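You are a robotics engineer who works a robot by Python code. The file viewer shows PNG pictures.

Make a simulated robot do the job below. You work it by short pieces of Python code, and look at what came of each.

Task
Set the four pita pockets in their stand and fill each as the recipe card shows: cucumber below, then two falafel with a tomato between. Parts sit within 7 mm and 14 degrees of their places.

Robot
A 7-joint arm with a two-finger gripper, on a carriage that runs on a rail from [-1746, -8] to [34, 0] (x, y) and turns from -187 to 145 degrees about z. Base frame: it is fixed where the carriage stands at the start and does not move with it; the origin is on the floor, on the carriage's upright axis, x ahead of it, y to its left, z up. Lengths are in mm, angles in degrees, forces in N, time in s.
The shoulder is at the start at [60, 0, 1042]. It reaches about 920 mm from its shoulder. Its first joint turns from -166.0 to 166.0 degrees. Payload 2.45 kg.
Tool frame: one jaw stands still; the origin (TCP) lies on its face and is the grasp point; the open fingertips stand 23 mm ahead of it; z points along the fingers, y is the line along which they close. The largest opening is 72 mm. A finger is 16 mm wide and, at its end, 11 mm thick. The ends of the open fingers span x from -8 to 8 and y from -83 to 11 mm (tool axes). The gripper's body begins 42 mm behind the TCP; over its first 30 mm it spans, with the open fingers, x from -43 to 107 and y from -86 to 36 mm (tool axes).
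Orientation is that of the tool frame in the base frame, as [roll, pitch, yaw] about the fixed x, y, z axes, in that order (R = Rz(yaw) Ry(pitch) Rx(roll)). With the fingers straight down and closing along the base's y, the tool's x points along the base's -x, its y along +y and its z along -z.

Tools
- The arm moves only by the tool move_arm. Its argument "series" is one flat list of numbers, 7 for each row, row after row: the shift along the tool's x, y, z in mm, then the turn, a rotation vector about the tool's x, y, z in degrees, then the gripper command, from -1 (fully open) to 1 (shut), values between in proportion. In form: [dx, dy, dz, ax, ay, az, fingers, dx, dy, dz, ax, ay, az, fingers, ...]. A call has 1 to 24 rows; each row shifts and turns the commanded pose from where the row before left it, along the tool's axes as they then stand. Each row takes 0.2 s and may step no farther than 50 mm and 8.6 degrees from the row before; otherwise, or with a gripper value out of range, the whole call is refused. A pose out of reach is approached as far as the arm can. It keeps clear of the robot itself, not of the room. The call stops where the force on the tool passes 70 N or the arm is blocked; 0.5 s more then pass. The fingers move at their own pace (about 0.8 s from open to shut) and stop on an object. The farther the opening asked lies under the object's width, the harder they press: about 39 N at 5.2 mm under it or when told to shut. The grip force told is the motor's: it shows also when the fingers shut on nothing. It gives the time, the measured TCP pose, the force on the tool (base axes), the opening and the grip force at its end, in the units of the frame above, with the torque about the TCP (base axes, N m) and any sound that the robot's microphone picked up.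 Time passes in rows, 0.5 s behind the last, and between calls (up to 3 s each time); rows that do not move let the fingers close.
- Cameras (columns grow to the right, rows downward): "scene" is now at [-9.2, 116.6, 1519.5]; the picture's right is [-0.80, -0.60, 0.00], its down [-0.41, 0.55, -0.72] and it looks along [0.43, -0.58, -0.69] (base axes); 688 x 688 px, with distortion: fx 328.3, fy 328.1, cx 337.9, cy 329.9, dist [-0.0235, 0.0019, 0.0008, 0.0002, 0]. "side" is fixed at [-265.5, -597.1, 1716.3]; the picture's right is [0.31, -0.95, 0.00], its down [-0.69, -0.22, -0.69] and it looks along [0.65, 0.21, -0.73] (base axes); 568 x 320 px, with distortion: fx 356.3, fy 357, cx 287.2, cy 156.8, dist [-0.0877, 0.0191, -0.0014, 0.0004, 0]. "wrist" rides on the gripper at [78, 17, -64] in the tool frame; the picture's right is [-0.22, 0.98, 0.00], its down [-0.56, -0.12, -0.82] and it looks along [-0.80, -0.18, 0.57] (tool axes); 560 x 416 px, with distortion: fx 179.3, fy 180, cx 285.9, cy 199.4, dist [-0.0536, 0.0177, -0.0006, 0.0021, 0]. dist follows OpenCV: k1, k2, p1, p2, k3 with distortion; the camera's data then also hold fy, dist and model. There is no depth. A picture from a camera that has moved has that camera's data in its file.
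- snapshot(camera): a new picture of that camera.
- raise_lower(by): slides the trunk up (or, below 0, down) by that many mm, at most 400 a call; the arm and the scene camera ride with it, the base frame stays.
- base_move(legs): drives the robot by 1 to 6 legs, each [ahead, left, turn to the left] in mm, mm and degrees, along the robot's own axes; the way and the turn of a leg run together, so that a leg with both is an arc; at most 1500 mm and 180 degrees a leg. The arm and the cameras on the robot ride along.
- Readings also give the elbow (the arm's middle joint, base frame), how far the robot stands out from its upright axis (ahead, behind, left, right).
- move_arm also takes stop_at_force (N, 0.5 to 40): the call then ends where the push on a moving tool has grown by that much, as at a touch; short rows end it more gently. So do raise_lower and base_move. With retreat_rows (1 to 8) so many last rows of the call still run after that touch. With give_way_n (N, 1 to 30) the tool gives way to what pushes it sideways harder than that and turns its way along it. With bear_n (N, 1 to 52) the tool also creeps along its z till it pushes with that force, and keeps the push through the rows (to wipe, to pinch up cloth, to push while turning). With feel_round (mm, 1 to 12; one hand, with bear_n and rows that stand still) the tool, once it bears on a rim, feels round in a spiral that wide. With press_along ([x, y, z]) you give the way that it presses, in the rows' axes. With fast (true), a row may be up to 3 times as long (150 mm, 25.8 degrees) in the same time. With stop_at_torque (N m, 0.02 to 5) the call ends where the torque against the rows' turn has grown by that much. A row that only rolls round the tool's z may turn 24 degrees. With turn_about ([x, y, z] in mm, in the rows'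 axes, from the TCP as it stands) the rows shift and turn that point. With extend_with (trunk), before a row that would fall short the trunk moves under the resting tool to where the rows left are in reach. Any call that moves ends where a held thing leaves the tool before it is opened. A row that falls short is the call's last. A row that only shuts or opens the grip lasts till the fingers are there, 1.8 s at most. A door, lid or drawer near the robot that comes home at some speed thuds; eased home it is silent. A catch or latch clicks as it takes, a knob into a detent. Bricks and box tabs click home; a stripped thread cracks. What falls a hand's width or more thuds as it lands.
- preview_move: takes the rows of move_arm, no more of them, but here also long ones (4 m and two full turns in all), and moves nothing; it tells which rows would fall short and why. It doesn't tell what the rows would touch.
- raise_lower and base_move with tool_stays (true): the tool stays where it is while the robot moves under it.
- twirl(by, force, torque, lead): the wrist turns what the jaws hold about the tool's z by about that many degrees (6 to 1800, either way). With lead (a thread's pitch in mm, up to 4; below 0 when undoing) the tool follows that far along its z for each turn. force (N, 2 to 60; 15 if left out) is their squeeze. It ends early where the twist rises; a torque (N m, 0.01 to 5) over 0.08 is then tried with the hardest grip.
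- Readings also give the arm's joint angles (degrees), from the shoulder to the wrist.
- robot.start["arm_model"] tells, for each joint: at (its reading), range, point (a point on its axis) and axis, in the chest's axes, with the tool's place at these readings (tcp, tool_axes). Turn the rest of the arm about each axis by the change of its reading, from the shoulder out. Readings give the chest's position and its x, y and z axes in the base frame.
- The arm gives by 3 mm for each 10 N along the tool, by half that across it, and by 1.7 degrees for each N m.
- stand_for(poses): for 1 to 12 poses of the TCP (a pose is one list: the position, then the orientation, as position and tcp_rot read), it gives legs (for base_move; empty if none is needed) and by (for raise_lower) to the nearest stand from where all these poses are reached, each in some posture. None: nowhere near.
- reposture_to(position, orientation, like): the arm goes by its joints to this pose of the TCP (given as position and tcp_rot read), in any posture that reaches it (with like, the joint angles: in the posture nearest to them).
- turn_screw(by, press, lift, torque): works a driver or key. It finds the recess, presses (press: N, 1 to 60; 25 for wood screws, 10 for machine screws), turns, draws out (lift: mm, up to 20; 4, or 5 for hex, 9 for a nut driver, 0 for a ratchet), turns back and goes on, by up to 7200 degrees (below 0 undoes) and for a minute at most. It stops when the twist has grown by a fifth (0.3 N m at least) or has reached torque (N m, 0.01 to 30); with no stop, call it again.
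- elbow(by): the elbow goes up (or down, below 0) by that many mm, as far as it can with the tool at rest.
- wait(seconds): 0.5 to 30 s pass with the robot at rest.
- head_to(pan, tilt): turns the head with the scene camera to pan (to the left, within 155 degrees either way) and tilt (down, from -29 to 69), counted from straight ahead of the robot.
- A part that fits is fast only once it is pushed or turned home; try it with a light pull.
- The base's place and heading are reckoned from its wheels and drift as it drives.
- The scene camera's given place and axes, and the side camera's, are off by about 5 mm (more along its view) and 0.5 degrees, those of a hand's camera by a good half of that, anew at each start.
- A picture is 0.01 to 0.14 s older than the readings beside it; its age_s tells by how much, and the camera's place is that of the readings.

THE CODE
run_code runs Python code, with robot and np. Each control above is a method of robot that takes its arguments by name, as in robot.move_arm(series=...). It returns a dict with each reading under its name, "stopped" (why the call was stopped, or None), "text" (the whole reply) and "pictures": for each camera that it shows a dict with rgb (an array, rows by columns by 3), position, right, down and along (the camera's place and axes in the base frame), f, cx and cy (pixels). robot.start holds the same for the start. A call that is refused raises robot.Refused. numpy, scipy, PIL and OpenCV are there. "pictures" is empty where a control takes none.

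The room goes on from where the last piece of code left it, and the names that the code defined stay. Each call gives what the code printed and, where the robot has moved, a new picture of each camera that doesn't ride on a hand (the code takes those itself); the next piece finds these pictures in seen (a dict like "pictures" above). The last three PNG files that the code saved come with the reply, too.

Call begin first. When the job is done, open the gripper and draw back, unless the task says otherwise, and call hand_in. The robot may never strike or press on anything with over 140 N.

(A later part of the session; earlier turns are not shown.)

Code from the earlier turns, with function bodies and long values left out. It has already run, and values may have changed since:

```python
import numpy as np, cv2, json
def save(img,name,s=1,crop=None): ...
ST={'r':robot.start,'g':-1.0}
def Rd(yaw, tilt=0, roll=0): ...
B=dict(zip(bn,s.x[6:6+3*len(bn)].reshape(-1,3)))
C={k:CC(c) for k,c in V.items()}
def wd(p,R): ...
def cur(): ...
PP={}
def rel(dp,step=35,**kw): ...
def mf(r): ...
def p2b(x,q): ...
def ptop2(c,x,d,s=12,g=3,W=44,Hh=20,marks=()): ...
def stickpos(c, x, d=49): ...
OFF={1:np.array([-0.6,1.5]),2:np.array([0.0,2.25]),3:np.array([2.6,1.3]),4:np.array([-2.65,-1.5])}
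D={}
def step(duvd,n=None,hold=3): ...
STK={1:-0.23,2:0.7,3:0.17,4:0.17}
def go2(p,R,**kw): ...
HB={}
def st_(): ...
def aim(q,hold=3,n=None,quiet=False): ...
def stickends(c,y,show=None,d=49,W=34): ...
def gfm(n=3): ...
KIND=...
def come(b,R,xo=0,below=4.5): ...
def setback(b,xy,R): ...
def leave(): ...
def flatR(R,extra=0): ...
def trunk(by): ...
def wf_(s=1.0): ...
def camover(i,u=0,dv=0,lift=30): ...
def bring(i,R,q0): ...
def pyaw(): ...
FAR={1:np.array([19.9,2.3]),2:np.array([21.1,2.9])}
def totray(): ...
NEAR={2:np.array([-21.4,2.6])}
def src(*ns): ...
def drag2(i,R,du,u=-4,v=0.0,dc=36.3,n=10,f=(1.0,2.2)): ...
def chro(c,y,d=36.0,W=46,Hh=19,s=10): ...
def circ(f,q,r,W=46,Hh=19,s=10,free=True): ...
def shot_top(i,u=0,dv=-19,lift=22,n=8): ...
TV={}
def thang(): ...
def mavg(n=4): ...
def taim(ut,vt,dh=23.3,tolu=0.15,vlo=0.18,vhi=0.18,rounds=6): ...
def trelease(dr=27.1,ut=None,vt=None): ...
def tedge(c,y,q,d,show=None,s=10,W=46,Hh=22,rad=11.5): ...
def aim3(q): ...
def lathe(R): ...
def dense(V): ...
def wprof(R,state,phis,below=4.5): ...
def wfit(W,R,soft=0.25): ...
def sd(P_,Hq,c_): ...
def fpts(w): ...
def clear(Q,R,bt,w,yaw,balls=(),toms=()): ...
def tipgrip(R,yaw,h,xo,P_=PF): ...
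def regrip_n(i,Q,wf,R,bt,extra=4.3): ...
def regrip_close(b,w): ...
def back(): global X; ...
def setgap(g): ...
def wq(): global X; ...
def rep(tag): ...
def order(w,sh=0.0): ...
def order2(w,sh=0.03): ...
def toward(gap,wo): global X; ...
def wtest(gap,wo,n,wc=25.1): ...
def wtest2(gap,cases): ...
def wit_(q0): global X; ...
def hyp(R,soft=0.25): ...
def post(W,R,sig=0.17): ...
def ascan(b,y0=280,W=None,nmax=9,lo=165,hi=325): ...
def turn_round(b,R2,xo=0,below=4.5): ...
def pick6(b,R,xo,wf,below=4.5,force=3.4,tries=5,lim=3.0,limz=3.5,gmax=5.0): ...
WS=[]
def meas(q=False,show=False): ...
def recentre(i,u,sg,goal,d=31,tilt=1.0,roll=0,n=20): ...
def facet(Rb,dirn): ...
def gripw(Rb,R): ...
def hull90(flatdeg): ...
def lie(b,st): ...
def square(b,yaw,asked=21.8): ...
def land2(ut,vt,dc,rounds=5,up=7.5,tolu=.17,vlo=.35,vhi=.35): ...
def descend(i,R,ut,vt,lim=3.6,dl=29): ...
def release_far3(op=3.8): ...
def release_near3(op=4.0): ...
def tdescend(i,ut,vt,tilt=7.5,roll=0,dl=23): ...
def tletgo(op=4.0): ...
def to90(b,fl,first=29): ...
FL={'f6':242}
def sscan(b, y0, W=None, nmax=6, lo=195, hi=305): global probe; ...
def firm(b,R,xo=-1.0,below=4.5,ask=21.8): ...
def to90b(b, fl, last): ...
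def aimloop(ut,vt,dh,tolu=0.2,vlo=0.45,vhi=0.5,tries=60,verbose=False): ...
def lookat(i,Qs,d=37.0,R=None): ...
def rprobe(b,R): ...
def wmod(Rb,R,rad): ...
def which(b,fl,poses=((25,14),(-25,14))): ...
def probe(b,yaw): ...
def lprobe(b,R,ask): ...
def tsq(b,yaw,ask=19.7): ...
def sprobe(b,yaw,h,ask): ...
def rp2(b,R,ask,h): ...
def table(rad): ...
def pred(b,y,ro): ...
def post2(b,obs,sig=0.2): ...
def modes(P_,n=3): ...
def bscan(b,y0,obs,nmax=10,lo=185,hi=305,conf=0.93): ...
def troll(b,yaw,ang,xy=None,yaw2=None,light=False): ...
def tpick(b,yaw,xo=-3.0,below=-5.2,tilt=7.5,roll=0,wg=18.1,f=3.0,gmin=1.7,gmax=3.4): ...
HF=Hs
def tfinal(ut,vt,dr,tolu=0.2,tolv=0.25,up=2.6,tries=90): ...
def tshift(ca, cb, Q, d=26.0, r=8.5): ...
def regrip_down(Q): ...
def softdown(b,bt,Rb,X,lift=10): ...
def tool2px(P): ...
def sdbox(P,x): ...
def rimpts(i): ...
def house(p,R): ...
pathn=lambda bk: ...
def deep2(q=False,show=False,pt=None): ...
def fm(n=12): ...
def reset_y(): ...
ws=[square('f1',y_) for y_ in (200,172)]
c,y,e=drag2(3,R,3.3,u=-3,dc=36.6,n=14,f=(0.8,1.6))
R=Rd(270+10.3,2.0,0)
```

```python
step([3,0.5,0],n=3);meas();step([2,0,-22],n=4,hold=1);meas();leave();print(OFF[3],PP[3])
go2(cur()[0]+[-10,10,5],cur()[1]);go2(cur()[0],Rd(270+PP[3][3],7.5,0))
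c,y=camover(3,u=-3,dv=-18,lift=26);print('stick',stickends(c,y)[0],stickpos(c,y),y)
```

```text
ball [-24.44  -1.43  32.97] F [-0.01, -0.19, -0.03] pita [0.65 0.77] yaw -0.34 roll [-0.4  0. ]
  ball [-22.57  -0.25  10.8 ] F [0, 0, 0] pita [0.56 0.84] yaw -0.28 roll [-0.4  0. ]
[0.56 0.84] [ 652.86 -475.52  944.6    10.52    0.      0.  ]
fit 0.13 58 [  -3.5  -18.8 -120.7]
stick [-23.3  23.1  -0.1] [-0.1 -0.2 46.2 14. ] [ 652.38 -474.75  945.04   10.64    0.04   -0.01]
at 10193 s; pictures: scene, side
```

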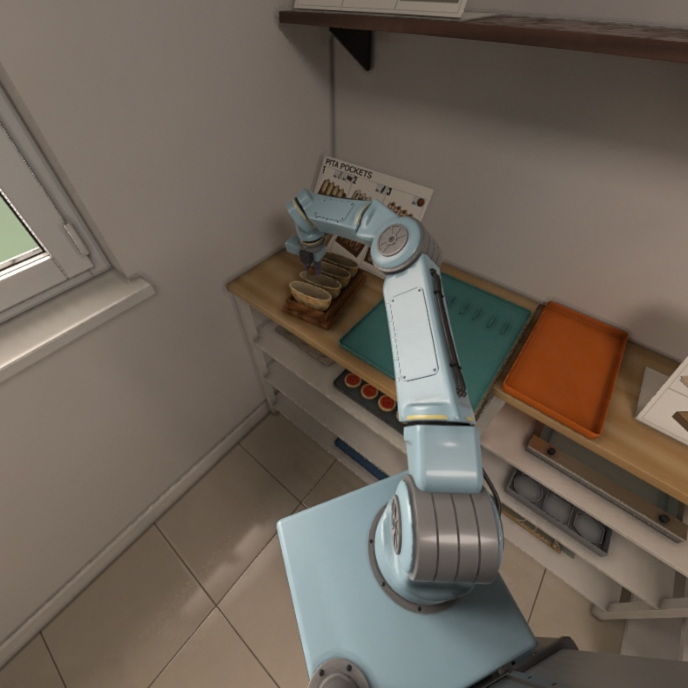

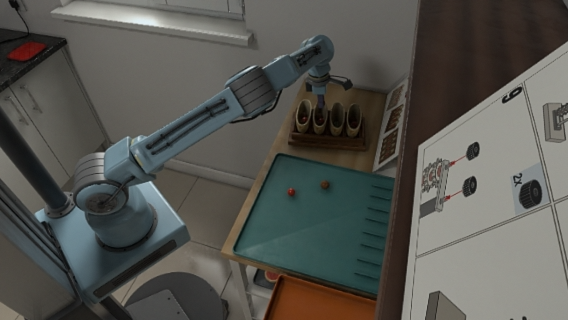

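```python
STK[3]=-0.25
totray();trunk(ST['r']['trunk travel left (down, up)'][1]-16);go2([420,-460,1015],Rd(245,4))
ca,cb=setback('f1',(322,-500),Rd(245,4))
FL['f1']=245
ws=[square('f1',y_) for y_ in (245,217)];print(ws,B['f1'])
```

```text
set down [  0.9 -11.2  17.8] [ 320.7 -500.8  875.3] (array([1.7, 0.8, 2.4]), 0.89)
  square 245 width 23.29 turn [-0.8  0.8 -1.4] [ 0.6 -0.7  0.9] [  0.3  -12.06  20.03]
  square 217 width 23.70 turn [-0.9 -0.2  0.3] [0.5 0.6 0.6] [  0.43 -12.36  19.86]
[np.float64(23.293333333333333), np.float64(23.703333333333333)] [ 322.91 -501.25  875.33]
at 10226 s; pictures: scene, side
```

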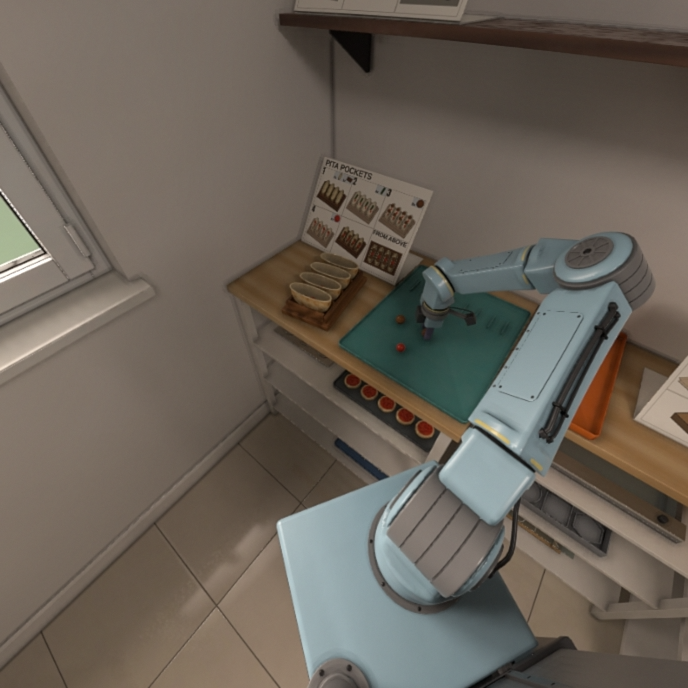

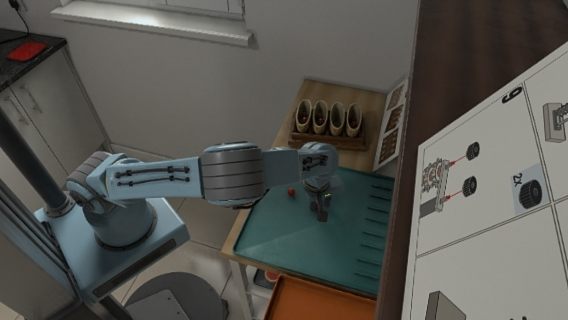

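```python
KIND['f']['z']=875.6;B['f2'][2]=875.6
come('f2',Rd(262));obs2=[]
for k in range(3):
    try:
        bscan('f2',262,obs2,nmax=9);break
    except AssertionError as e: print('fit failed',e)
print(B['f2'])
```

```text
261 0  gf 12.8 by force 25.48 read 25.5 y before, held, after -14.1 -13.5 -13.8
281 0  gf 13.8 by force 25.62 read 25.4 y before, held, after -13.8 -13.7 -13.8
185 0  gf 2.7 by force 24.11 read 23.9 y before, held, after -13.0 -12.1 -12.5
209 0  gf 4.6 by force 23.91 read 24.4 y before, held, after -14.2 -12.6 -12.8
221 0  gf 9.5 by force 24.79 read 24.7 y before, held, after -13.2 -12.7 -13.3
215 0  gf 8.1 by force 24.42 read 24.0 y before, held, after -13.1 -12.0 -12.6
[(90, 3, 0.94), (90, 177, 0.03), (90, 9, 0.02)]
[ 409.64 -496.54  875.6 ]
at 10278 s; pictures: scene, side
```

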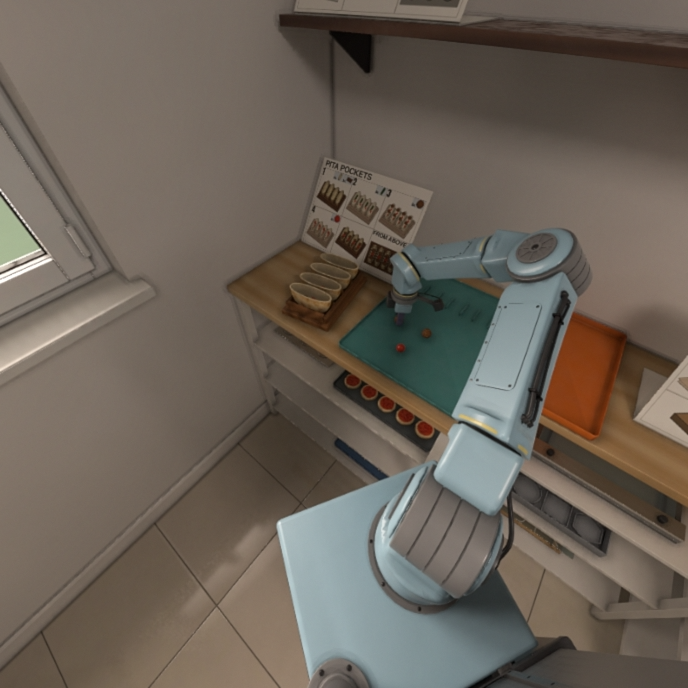

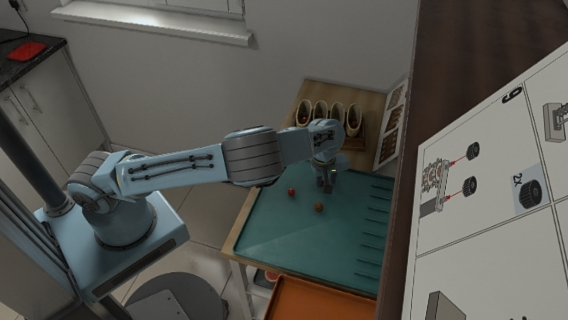

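```python
lie('f2',90);FL['f2']=183
ws=[square('f2',y_) for y_ in (183,211)];print(ws,B['f2']);assert max(ws)<24.25
print(ST['r']['trunk travel left (down, up)'])
lie('f1',90);come('f1',Rd(217))
w=square('f1',217);assert w<24.2
im=pick6('f1',Rd(217,5.5,13),xo=-1.0,wf=25.2,below=5.0,force=4.0,lim=3.0,gmax=5.5);save(im,'a.png')
HB['rot']=0.5*(HB['rot']+HB['rt']);HB['w']=0.5*(ST['r']['width']+HB['w']+0.4);print(HB['w'],HB['rot'])
i=3;R=flatR(Rd(270+PP[i][3]-4.5,5.5,13));print(wd(p2b(PP[i],[21,2,37])-R@HB['bt'],R),wd(p2b(PP[i],[21,2,-45])-R@HB['bt'],R),ST['r']['trunk travel left (down, up)'])
print(clear((21.5,2.1,37.0),R,HB['bt'],29.4,PP[i][3]))
```

```text
square 183 width 23.22 turn [-1.3 -0.2 -1.4] [1.4 0.2 1.8] [ -0.36 -12.01  19.62]
  square 211 width 23.71 turn [ 0.  -0.2 -0.7] [-0.3  0.1  0.9] [ -0.5  -12.17  19.88]
[np.float64(23.220000000000002), np.float64(23.713333333333335)] [ 409.55 -495.62  875.33]
[-574.0, 16.0]
  square 217 width 23.67 turn [ 1.2 -0.5  0.3] [-1.3  0.7 -0.4] [  0.03 -12.61  19.42]
gf 2.9 width 25.05 25.7 before [ -0.85 -13.48  19.34] [-0.4 -0.6 -0.8] held [ -0.78 -12.94  19.23] [-0.3 -0.5 -1.1] total [-0.6 -1.  -1.7] 0.92
bt [ -0.78 -13.19  19.23]
25.576666666666664 [-0.45 -0.75 -1.4 ]
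679.8731996750014 685.8821606893946 [-574.0, 16.0]
{'fixtip': 4.3, 'fixrim': 1.6, 'movtip': 0.9, 'movrim': 1.1}
at 10310 s; pictures: scene, side, a.png
```

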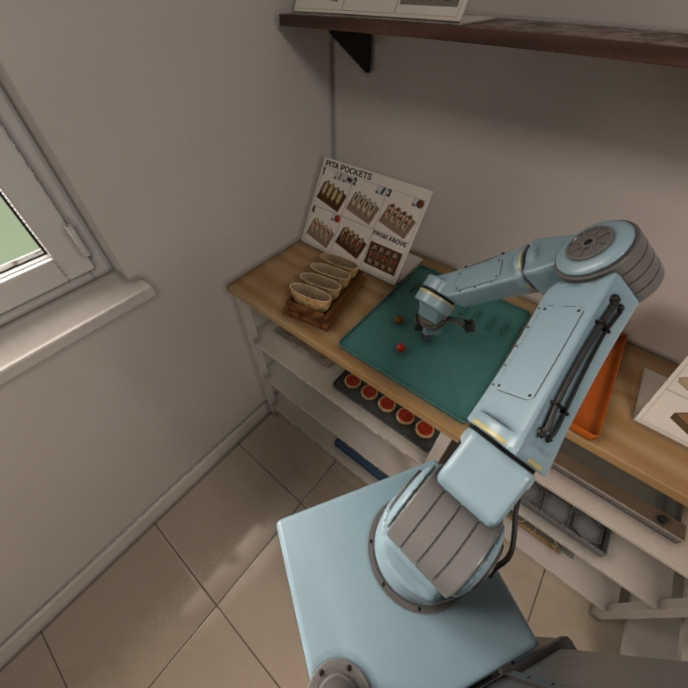

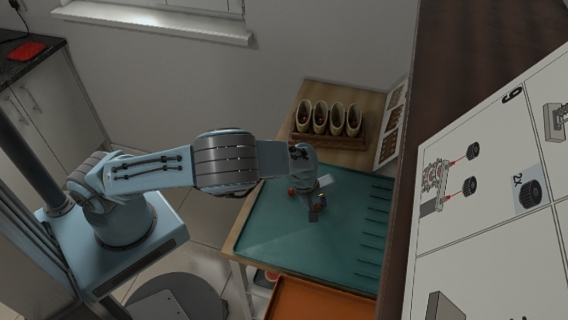

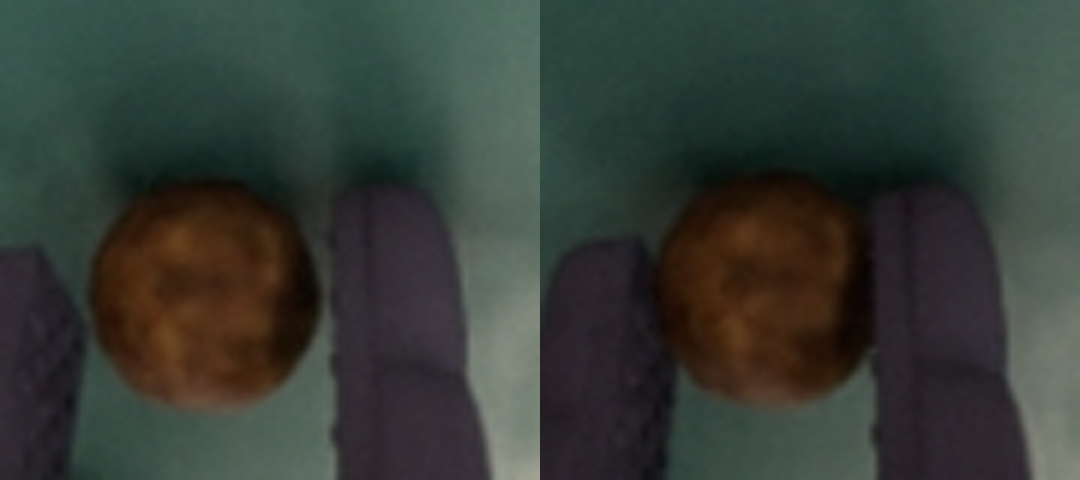

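```python
ut=STK[3]+21.7
descend(3,R,ut,1.9)
land2(ut,2.1,37.0)
print(clear(D['tx'],C['hov']['tcp'][1],HB['bt'],29.4,D['x'][3]),ST['r']['trunk travel left (down, up)'],WS[-1],gfm(3),ST['r']['joint angles'])
```

```text
turn in grip (array([ 0.4, -0.5, -1.1]), 0.89) 2.4
  aim [21.45  1.9  29.  ] ball [22.03  1.15 29.36] F [-0.07, -0.11, 0.06] pita [0.37 0.76] yaw -0.32 roll [-0.3 -0. ]
  ball [21.62  1.84 36.07] F [0, 0, 0] pita [0.25 0.75] yaw -0.37 roll [-0.2 -0.1]
down after 3 [21.67  1.99 36.55] F [0.06, -0.09, 0.88] pita [0.12 0.78] yaw -0.47 roll [-0.1 -0.2] gf 2.7
{'fixtip': 4.2, 'fixrim': 1.8, 'movtip': 0.8, 'movrim': 1.7} [-565.0, 25.0] 25.7 2.6666666666666665 [29.5, 75.8, 60.4, 55.4, -81.1, 71.9, -128.1]
at 10333 s; pictures: scene, side
```

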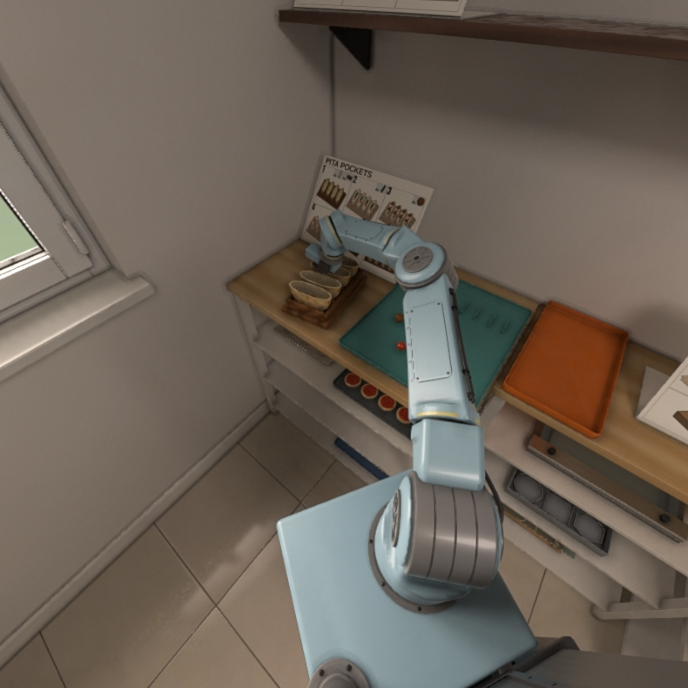

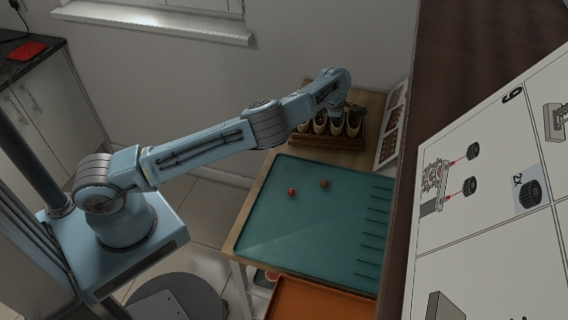

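```python
release_far3(3.85)
FAR[3]=HB['rest'][:2].copy()
c,o,im=lookat(3,[FAR[3]]);save(im,'a.png')
```

```text
dt 0.7
  open gap fixed 0.08 moving 3.77  x -0.04 z 0.03 F [0.13, 0.04, 0.29] pita [0.19 0.77] yaw -0.36 roll [-0.1 -0.1]
  away gap fixed 2.06 moving 1.79  x 0.52 z 0.38 F [0.08, -0.78, 0.57] pita [0.47 0.81] yaw -0.34 roll [-0.1  0. ]
  lift gap fixed 1.12 moving 2.73  x 0.14 z 4.27 F [0, 0, 0] pita [0.44 0.73] yaw -0.22 roll [-0.2 -0. ]
  lift gap fixed -1.49 moving 5.34  x -0.52 z 15.08 F [0, 0, 0] pita [0.4  0.73] yaw -0.23 roll [-0.2 -0. ]
  up gap fixed -2.36 moving 6.21  x -3.25 z 27.47 F [0, 0, 0] pita [0.42 0.76] yaw -0.29 roll [-0.3 -0. ]
  up gap fixed -4.34 moving 8.19  x -4.19 z 47.58 F [0, 0, 0] pita [0.36 0.78] yaw -0.26 roll [-0.2 -0.1]
   err [-0.87  0.77  1.96] [-0.19 -0.02 -0.17]
fit 0.12 56 [   1.5  -18.8 -117. ]
seen [array([22.35,  1.75, 13.37])] stick [-23.5   8.5  -7.5]
at 10345 s; pictures: scene, side, a.png
```

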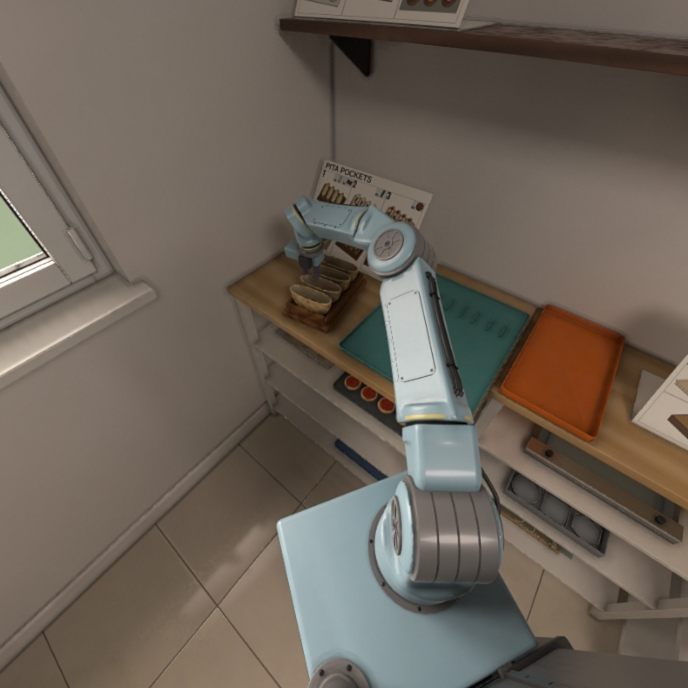

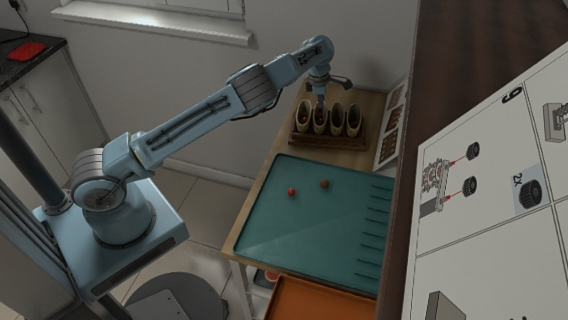

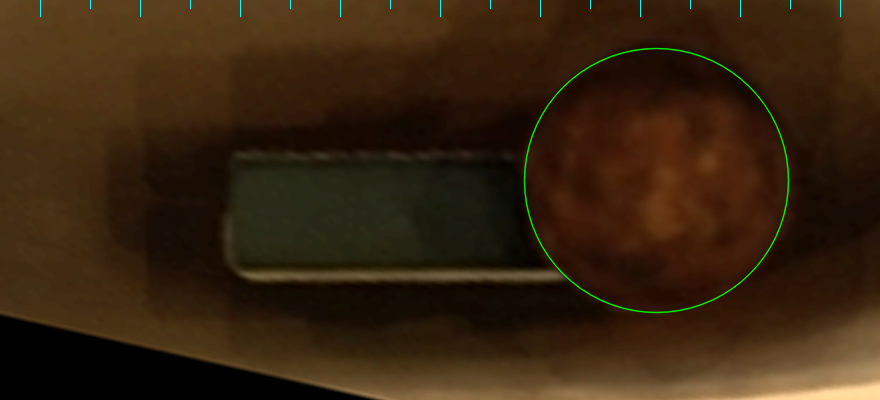

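```python
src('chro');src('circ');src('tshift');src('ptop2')
res=[]
for u_,dv_ in ((0,-19),(20,-19),(20,-10)):
    c=shot_top(3,u=u_,dv=dv_,n=8);f=chro(c,c['y'],d=37)[0];o=circ(f,[22,1.9],13.2)[0];print(u_,dv_,o,stickends(c,c['y'])[0]);res.append(c)
save(np.vstack([ptop2(cc,cc['y'],37,s=10,marks=[(22.0,1.9,13.2)]) for cc in res]),'a.png')
```

```text
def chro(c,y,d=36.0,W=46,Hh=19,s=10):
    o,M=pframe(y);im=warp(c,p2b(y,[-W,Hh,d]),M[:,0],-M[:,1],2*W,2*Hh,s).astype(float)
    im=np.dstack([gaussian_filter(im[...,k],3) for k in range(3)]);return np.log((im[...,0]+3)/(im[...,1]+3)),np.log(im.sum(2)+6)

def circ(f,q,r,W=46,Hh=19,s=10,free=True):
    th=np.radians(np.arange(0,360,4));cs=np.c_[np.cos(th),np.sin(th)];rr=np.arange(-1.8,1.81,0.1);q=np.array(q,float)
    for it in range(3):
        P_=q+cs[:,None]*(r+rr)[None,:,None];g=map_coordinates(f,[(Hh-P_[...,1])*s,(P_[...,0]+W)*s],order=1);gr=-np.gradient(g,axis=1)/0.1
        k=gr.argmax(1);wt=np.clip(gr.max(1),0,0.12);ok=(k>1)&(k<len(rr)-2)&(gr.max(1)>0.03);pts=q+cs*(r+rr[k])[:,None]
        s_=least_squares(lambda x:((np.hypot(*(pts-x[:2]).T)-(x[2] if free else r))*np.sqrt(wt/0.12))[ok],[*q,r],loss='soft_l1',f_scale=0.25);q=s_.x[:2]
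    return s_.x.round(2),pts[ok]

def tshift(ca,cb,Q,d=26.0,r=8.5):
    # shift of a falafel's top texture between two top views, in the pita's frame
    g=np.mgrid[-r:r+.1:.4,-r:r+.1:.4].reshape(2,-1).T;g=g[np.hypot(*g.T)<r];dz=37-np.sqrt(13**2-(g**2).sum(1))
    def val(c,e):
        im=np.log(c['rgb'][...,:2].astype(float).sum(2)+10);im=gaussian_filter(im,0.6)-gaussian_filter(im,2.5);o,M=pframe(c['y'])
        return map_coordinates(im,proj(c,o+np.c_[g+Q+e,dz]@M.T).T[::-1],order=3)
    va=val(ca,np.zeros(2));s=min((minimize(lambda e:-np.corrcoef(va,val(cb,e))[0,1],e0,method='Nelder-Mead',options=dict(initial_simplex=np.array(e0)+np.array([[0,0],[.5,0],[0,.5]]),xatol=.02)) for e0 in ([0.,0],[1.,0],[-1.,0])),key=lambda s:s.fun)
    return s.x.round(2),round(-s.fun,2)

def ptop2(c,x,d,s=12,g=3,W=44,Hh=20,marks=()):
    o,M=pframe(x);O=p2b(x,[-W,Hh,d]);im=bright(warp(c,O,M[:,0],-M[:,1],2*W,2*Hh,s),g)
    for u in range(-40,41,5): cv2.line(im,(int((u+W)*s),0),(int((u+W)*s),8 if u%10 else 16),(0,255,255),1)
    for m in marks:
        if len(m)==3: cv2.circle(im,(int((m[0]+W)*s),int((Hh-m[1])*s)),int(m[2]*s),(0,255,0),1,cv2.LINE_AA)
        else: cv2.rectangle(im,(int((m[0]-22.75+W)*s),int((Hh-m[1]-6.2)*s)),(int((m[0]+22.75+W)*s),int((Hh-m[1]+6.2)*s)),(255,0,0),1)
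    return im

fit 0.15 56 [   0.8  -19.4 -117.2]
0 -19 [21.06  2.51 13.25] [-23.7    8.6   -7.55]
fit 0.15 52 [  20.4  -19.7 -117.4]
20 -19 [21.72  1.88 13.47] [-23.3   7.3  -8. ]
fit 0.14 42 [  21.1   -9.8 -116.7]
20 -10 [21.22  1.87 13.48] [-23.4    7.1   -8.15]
at 10349 s; pictures: scene, side, a.png
```

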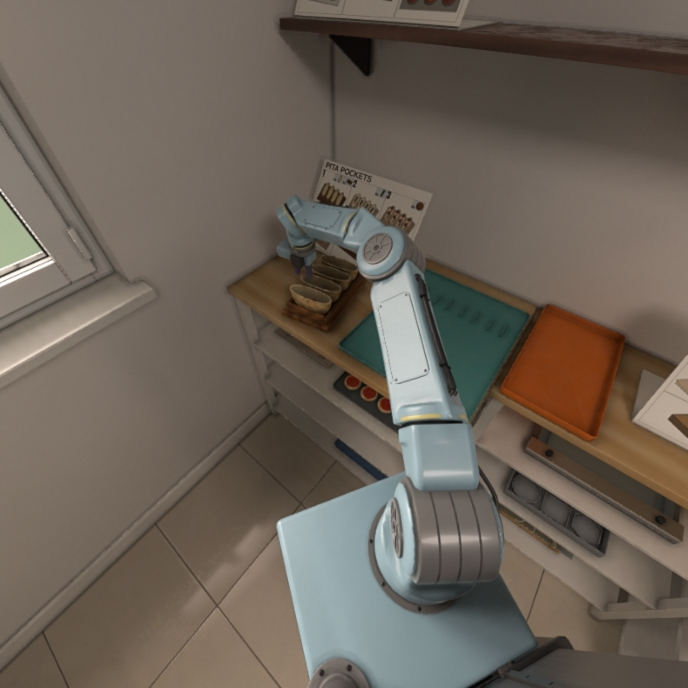

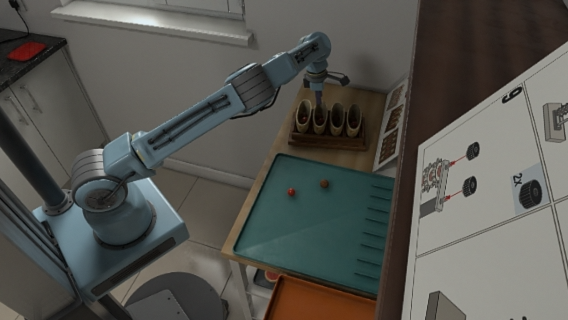

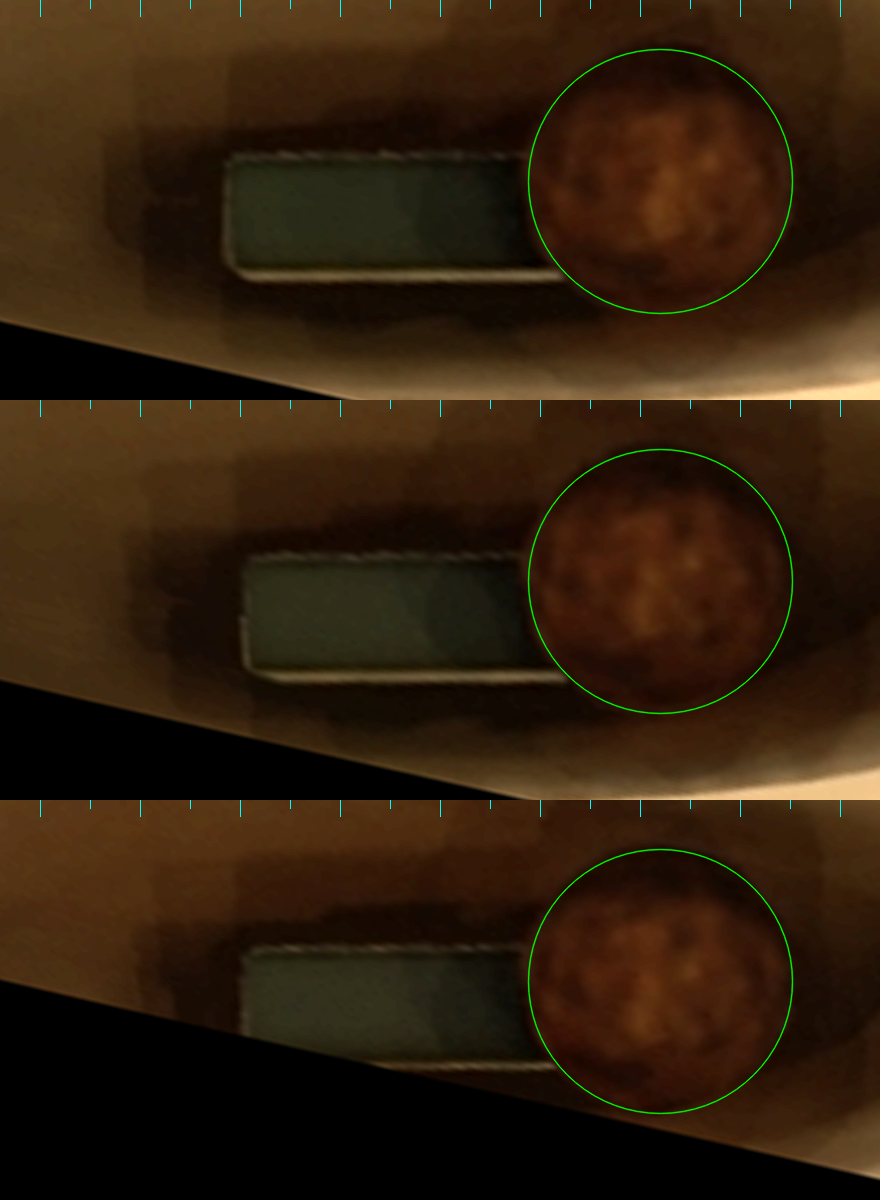

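```python
TV['3f']=res[0];FAR[3]=np.array([21.55,2.0]);STK[3]=-0.35
totray();trunk(ST['r']['trunk travel left (down, up)'][1]-16)
lie('f2',90);come('f2',Rd(211))
w=square('f2',211);assert w<24.25
im=pick6('f2',Rd(211,4.5,0),xo=-0.9,wf=24.1,below=3.2,force=3.6,lim=3.0,gmax=4.8);save(im,'a.png')
print(ST['r']['joint angles'],ST['r']['elbow'])
HB['rot']=0.5*(HB['rot']+HB['rt']);HB['w']=0.5*(ST['r']['width']+HB['w']+0.3);print(HB['w'],HB['rot'])
i=3;R=flatR(Rd(270+PP[i][3]+4.0,4.5,-0.3));print(wd(p2b(PP[i],[-22,2,37])-R@HB['bt'],R),wd(p2b(PP[i],[-22,2,-45])-R@HB['bt'],R))
print(clear((-22.7,2.1,37.1),R,HB['bt'],28.2,PP[i][3]),clear((-21.95,2.1,37.1),R,HB['bt'],28.2,PP[i][3],balls=[(*FAR[3],37.1)]))
```

```text
square 211 width 23.71 turn [-0.9 -0.4 -1.4] [0.7 0.2 1.1] [  0.73 -12.15  19.93]
gf 2.4 width 23.94 24.2 before [ -0.32 -12.87  21.25] [-0.4 -0.6 -1.2] held [ -0.41 -12.5   21.24] [-0.7 -0.2 -0.6] total [-0.8 -0.9 -1.8] 0.92
bt [ -0.41 -12.67  21.24]
[52.0, 62.3, 49.2, 93.6, -79.3, 66.0, -57.6] [159.8, -394.8, 1259.5]
24.218666666666664 [-0.75 -0.55 -1.2 ]
686.6640194842246 693.8439325960508
{'fixtip': 0.3, 'fixrim': 0.7, 'movtip': 4.8, 'movrim': 2.5} {'fixtip': 0.7, 'fixrim': 1.0, 'fixobj': 40.2, 'movtip': 4.7, 'movrim': 2.5, 'movobj': 3.7}
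at 10376 s; pictures: scene, side, a.png
```

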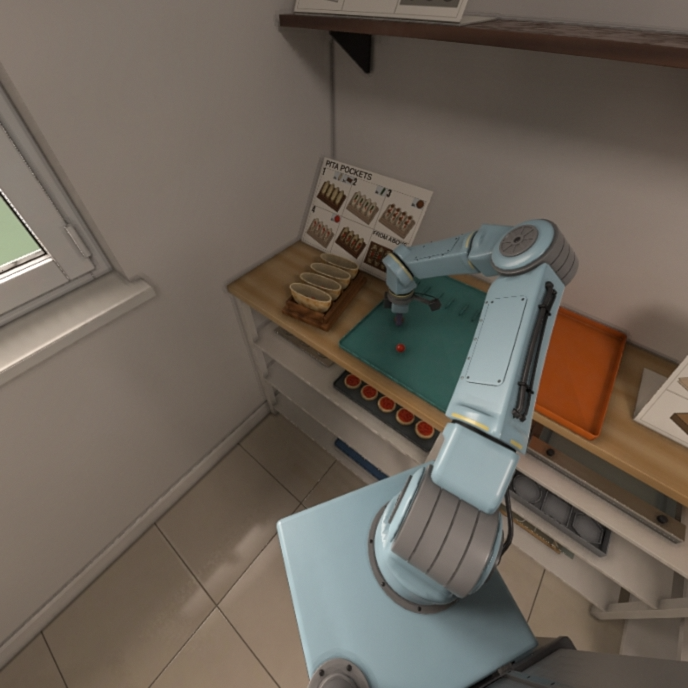

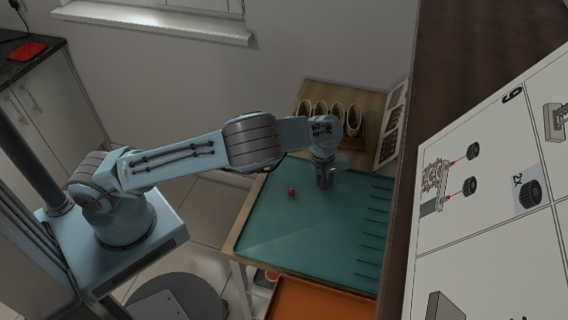

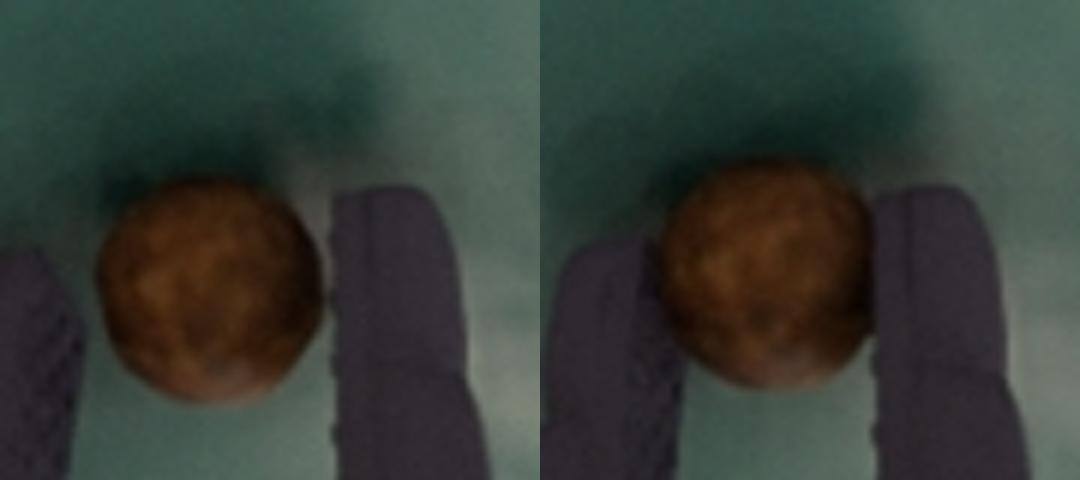

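```python
ut=-21.9
descend(i,R,ut,1.9);print(ST['r']['joint angles'])
land2(ut,2.15,36.9)
print(clear(D['tx'],C['hov']['tcp'][1],HB['bt'],28.3,D['x'][3],balls=[(*FAR[3],37.1)]),ST['r']['trunk travel left (down, up)'],WS[-1],gfm(3),ST['r']['joint angles'])
```

```text
turn in grip (array([ 0.1, -0.6, -0.6]), 0.92) 2.4
  aim [-21.9   1.9  29. ] ball [-21.75   1.06  28.9 ] F [0.03, 0.2, -0.18] pita [0.52 0.78] yaw -0.25 roll [-0.4 -0. ]
[27.6, 73.1, 53.2, 53.2, -80.8, 83.9, -143.7]
  ball [-21.64   1.78  35.56] F [0, 0, 0] pita [0.38 0.94] yaw -0.55 roll [-0.3 -0.2]
down after 9 [-21.62   1.91  36.84] F [0.21, 0.1, 0.91] pita [0.62 0.89] yaw -0.41 roll [-0.2 -0.1] gf 1.9
{'fixtip': 0.9, 'fixrim': 1.2, 'fixobj': 39.9, 'movtip': 5.2, 'movrim': 3.1, 'movobj': 3.3} [-566.0, 24.0] 24.2 2.1 [27.9, 73.3, 54.1, 53.5, -81.7, 84.2, -143.1]
at 10405 s; pictures: scene, side
```

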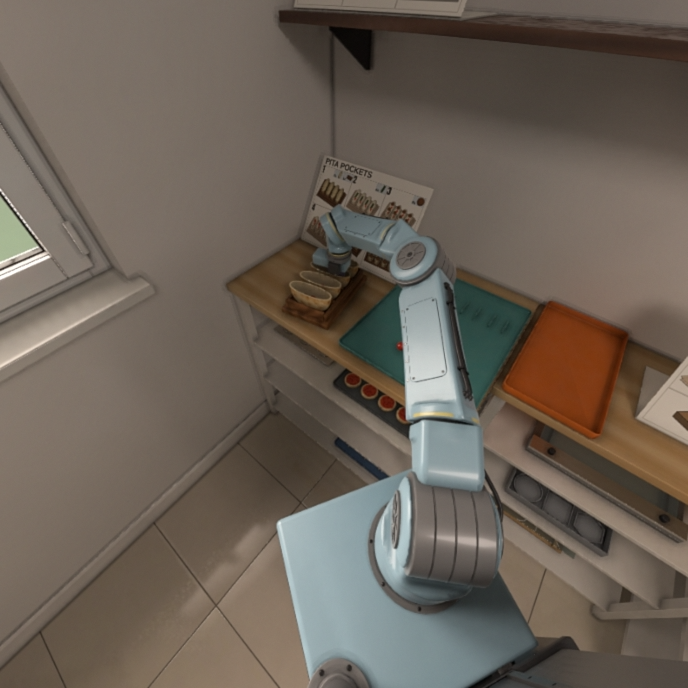

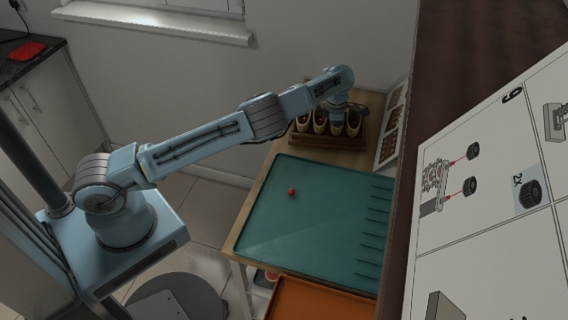

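```python
print(mavg(4),D['tx'].round(2))
if D['tx'][0]>-21.8:
    ut=-22.05;land2(ut,2.15,36.9,tolu=0.15)
    print(mavg(3),D['tx'].round(2),gfm(3))
```

```text
[0.02 0.02 0.01] [-21.62   1.92  36.85]
  ball [-22.16   1.95  35.07] F [0, 0, 0] pita [0.58 0.85] yaw -0.42 roll [-0.5 -0.1]
down after 11 [-22.03   1.75  36.86] F [0.23, 0.35, 0.58] pita [0.56 0.96] yaw -0.44 roll [-0.4 -0.1] gf 2.5
[0.01 0.02 0.01] [-22.05   1.77  36.86] 2.566666666666667
at 10417 s; pictures: scene, side
```

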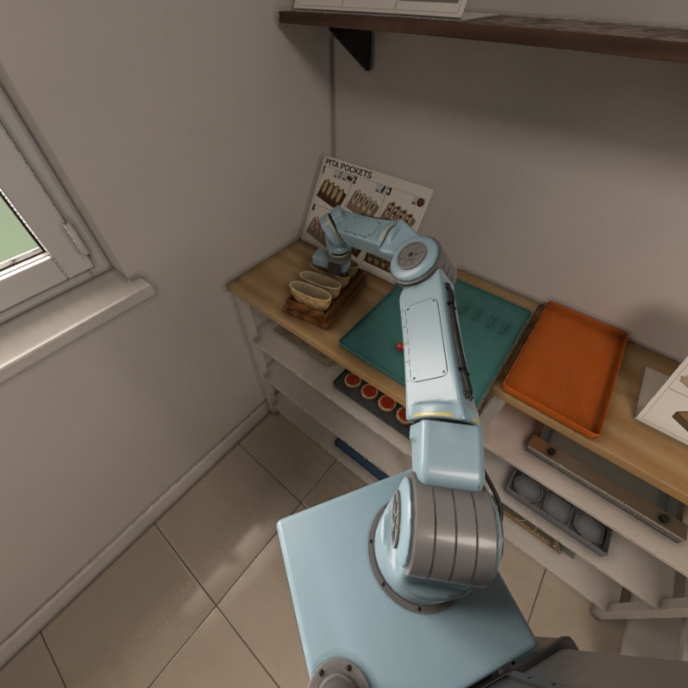

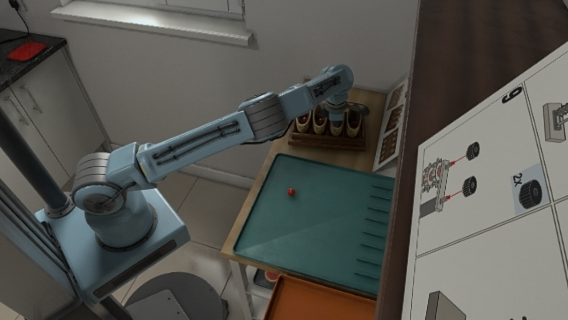

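```python
release_near3(4.0)
NEAR[3]=HB['rest'][:2].copy()
c,o,im=lookat(3,[FAR[3],NEAR[3]]); save(im,'a.png'); TV['3a']=c; print(tshift(TV['3f'],c,FAR[3]))
```

```text
dt 0.7
  open gap fixed 0.02 moving 3.98  x -0.00 z 0.05 F [-0.22, -0.26, 0.13] pita [0.59 0.96] yaw -0.43 roll [-0.4 -0.1]
  away gap fixed 1.22 moving 2.78  x 0.30 z -1.21 F [-0.47, -0.01, 0.14] pita [0.62 0.91] yaw -0.44 roll [-0.4 -0.1]
  lift gap fixed 1.13 moving 2.87  x -0.13 z 3.59 F [0, 0, 0] pita [0.57 0.9 ] yaw -0.43 roll [-0.4 -0.1]
  lift gap fixed 0.86 moving 3.14  x -1.01 z 14.22 F [0, 0, 0] pita [0.54 0.88] yaw -0.41 roll [-0.4 -0.1]
  up gap fixed 0.39 moving 3.61  x -2.41 z 27.33 F [0, 0, 0] pita [0.69 0.84] yaw -0.34 roll [-0.5 -0.1]
  up gap fixed 0.46 moving 3.54  x -4.16 z 46.65 F [0, 0, 0] pita [0.62 0.88] yaw -0.32 roll [-0.5 -0.1]
fit 0.13 56 [   1.2  -18.3 -118. ]
seen [array([20.95,  2.26, 13.28]), array([-21.64,   1.68,  13.5 ])] stick [-9.1  8.3 -0.4]
(array([0.04, 0.11]), np.float64(0.96))
at 10429 s; pictures: scene, side, a.png
```

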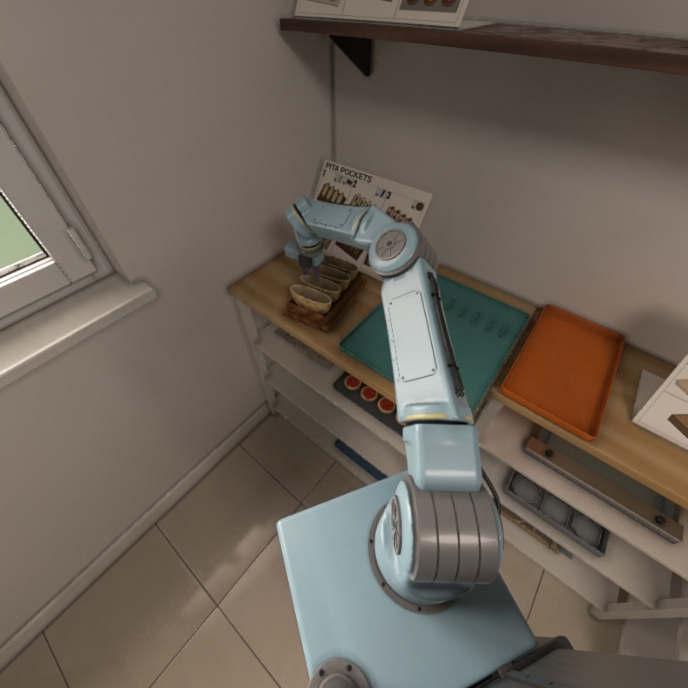

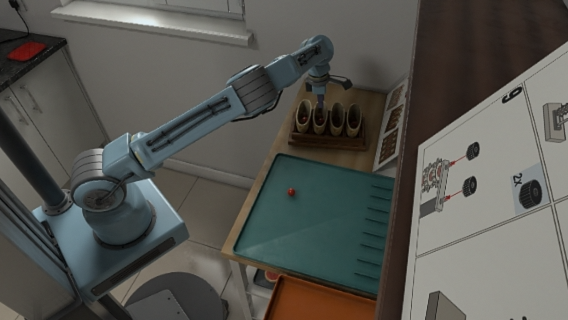

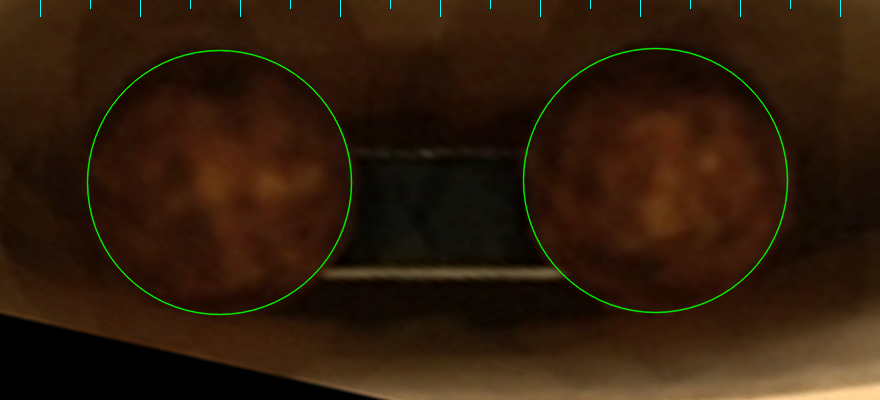

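```python
totray();trunk(ST['r']['trunk travel left (down, up)'][1]-16);KIND['t']['z']=875.0;B['t4'][2]=875.0
come('t4',Rd(277.5))
Wt={y_:sprobe('t4',y_,11.35,20.2) for y_ in (300,255)};print(Wt,B['t4'])
```

```text
yaw 300.0 gf 1.3 by force 20.37 read 21.1 y before, held, after -12.3 -10.9 -10.9
  yaw 255.0 gf 3.4 by force 20.65 read 21.0 y before, held, after -11.6 -10.4 -10.6
{300: np.float64(20.684444444444445), 255: np.float64(20.776666666666667)} [ 347.1  -411.33  875.  ]
at 10454 s; pictures: scene, side
```

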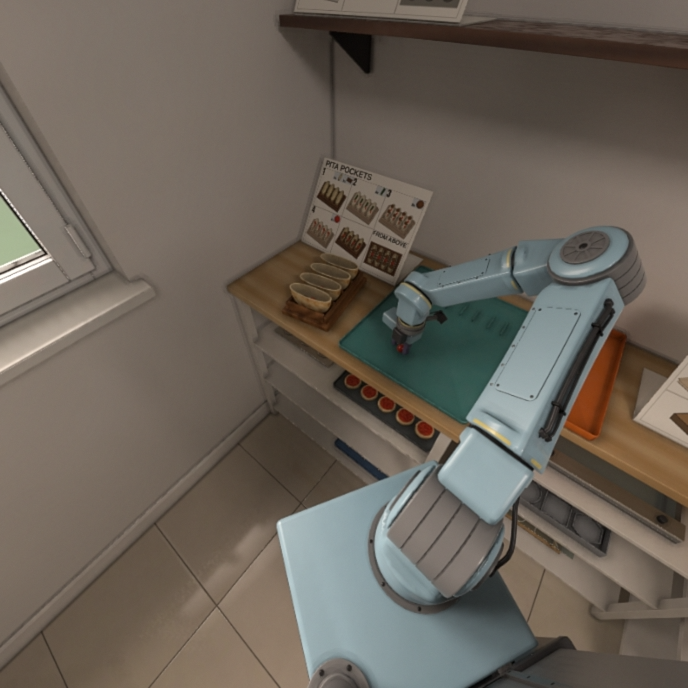

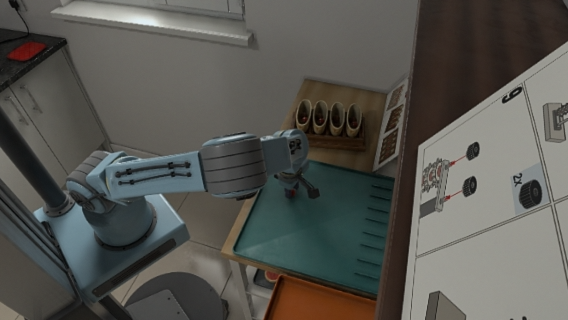

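```python
save(tpick('t4',277.5,xo=-3,below=-5.2,tilt=7.5,wg=18.05),'a.png')
rel([10,-35,-30],step=10,q=True);q2,c2=thang()
wf_(6);q3,c3=thang();print(gfm(5),ST['r']['trunk travel left (down, up)'])
```

```text
below -5.3 gf 1.7 width 17.88 before [-2.55 -9.91 29.84] held [-2.71 -9.25 29.82] F [0.3, 0.0, -0.08]
size-based [-2.86 -9.3  29.99] 11.41 47
lifted [-2.71 -9.22 30.14] size [-1.33 -8.84 28.67] 11.61 47 gf 1.6 w 17.86 18.5
bt [-2.71 -9.23 30.14]
hangs [-2.71 -9.19 30.03] size [-1.8  -8.94 29.06] 47 gf 1.8 10468.2
hangs [-2.71 -9.21 30.02] size [-1.86 -8.98 29.12] 46 gf 1.5 10475.1
1.48 [-577.0, 13.0]
at 10476 s; pictures: scene, side, a.png
```

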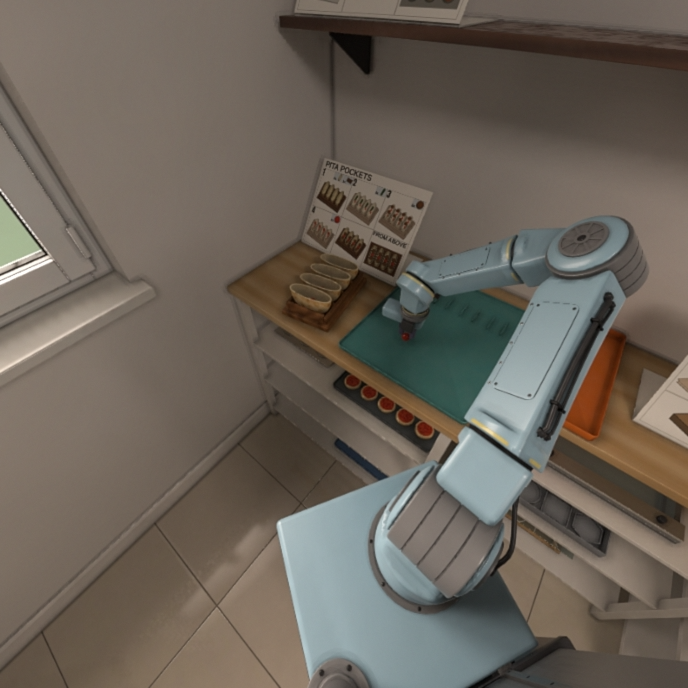

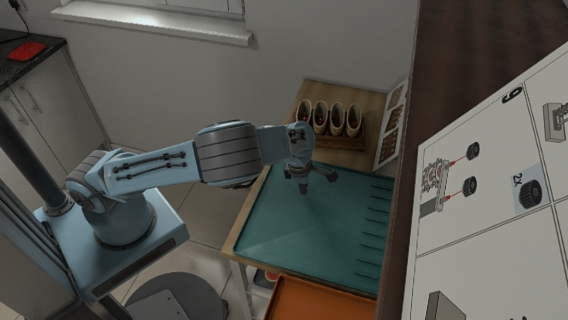

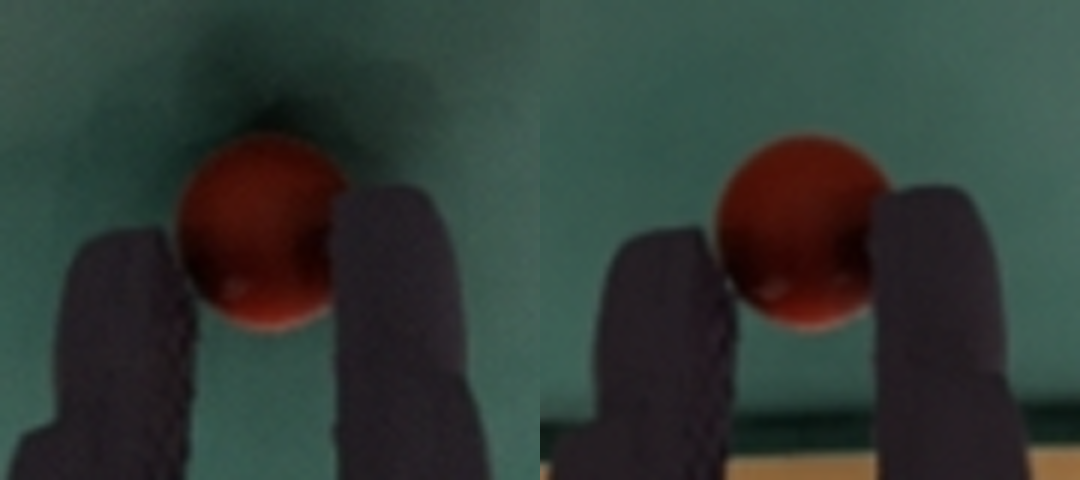

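```python
HB['bt']=np.array([-2.6,-9.27,29.85]);HB['w']=18.1
ut,vt=-0.35,-5.4
R=tdescend(3,ut,vt);D['Rn']=cur()[1];print(gfm(3),ST['r']['time'],ST['r']['trunk travel left (down, up)'])
ok=tfinal(ut,vt,28.1,tolu=0.2,tolv=0.27,tries=45)
Fz=np.mean([mf(wf_(0.8))[2] for k in range(2)]);mavg(2);print(ok,Fz,D['tx'].round(2),gfm(3),st_(),ST['r']['time'],ST['r']['width'],ST['r']['trunk travel left (down, up)'])
Hs=HF.copy();HF=hull90(0)
print(clear(D['tx'],C['hov']['tcp'][1],HB['bt'],22.1,D['x'][3],balls=[(*FAR[3],36.8),(*NEAR[3],36.9)]));HF=Hs
```

```text
aim [-0.35 -5.2  21.  ] ball [-0.41 -5.35 21.64] F [-0.06, 0.01, 0.18] pita [0.45 0.76] yaw -0.31 roll [-0.3 -0. ]
1.3333333333333333 10489.1 [-577.0, 13.0]
  down 0 [-0.29 -5.38 27.92] [-0.22, -0.06, -0.05] 1.3
True -0.215 [-0.27 -5.39 27.9 ] 1.6666666666666667 F [-0.07, -0.23, -0.11] pita [0.34 0.79] yaw -0.41 roll [-0.3 -0.1] 10493.4 18.4 [-571.0, 19.0]
{'fixtip': 3.1, 'fixrim': 3.5, 'fixobj': 2.9, 'movtip': 2.7, 'movrim': 3.1, 'movobj': 2.8}
at 10493 s; pictures: scene, side
```

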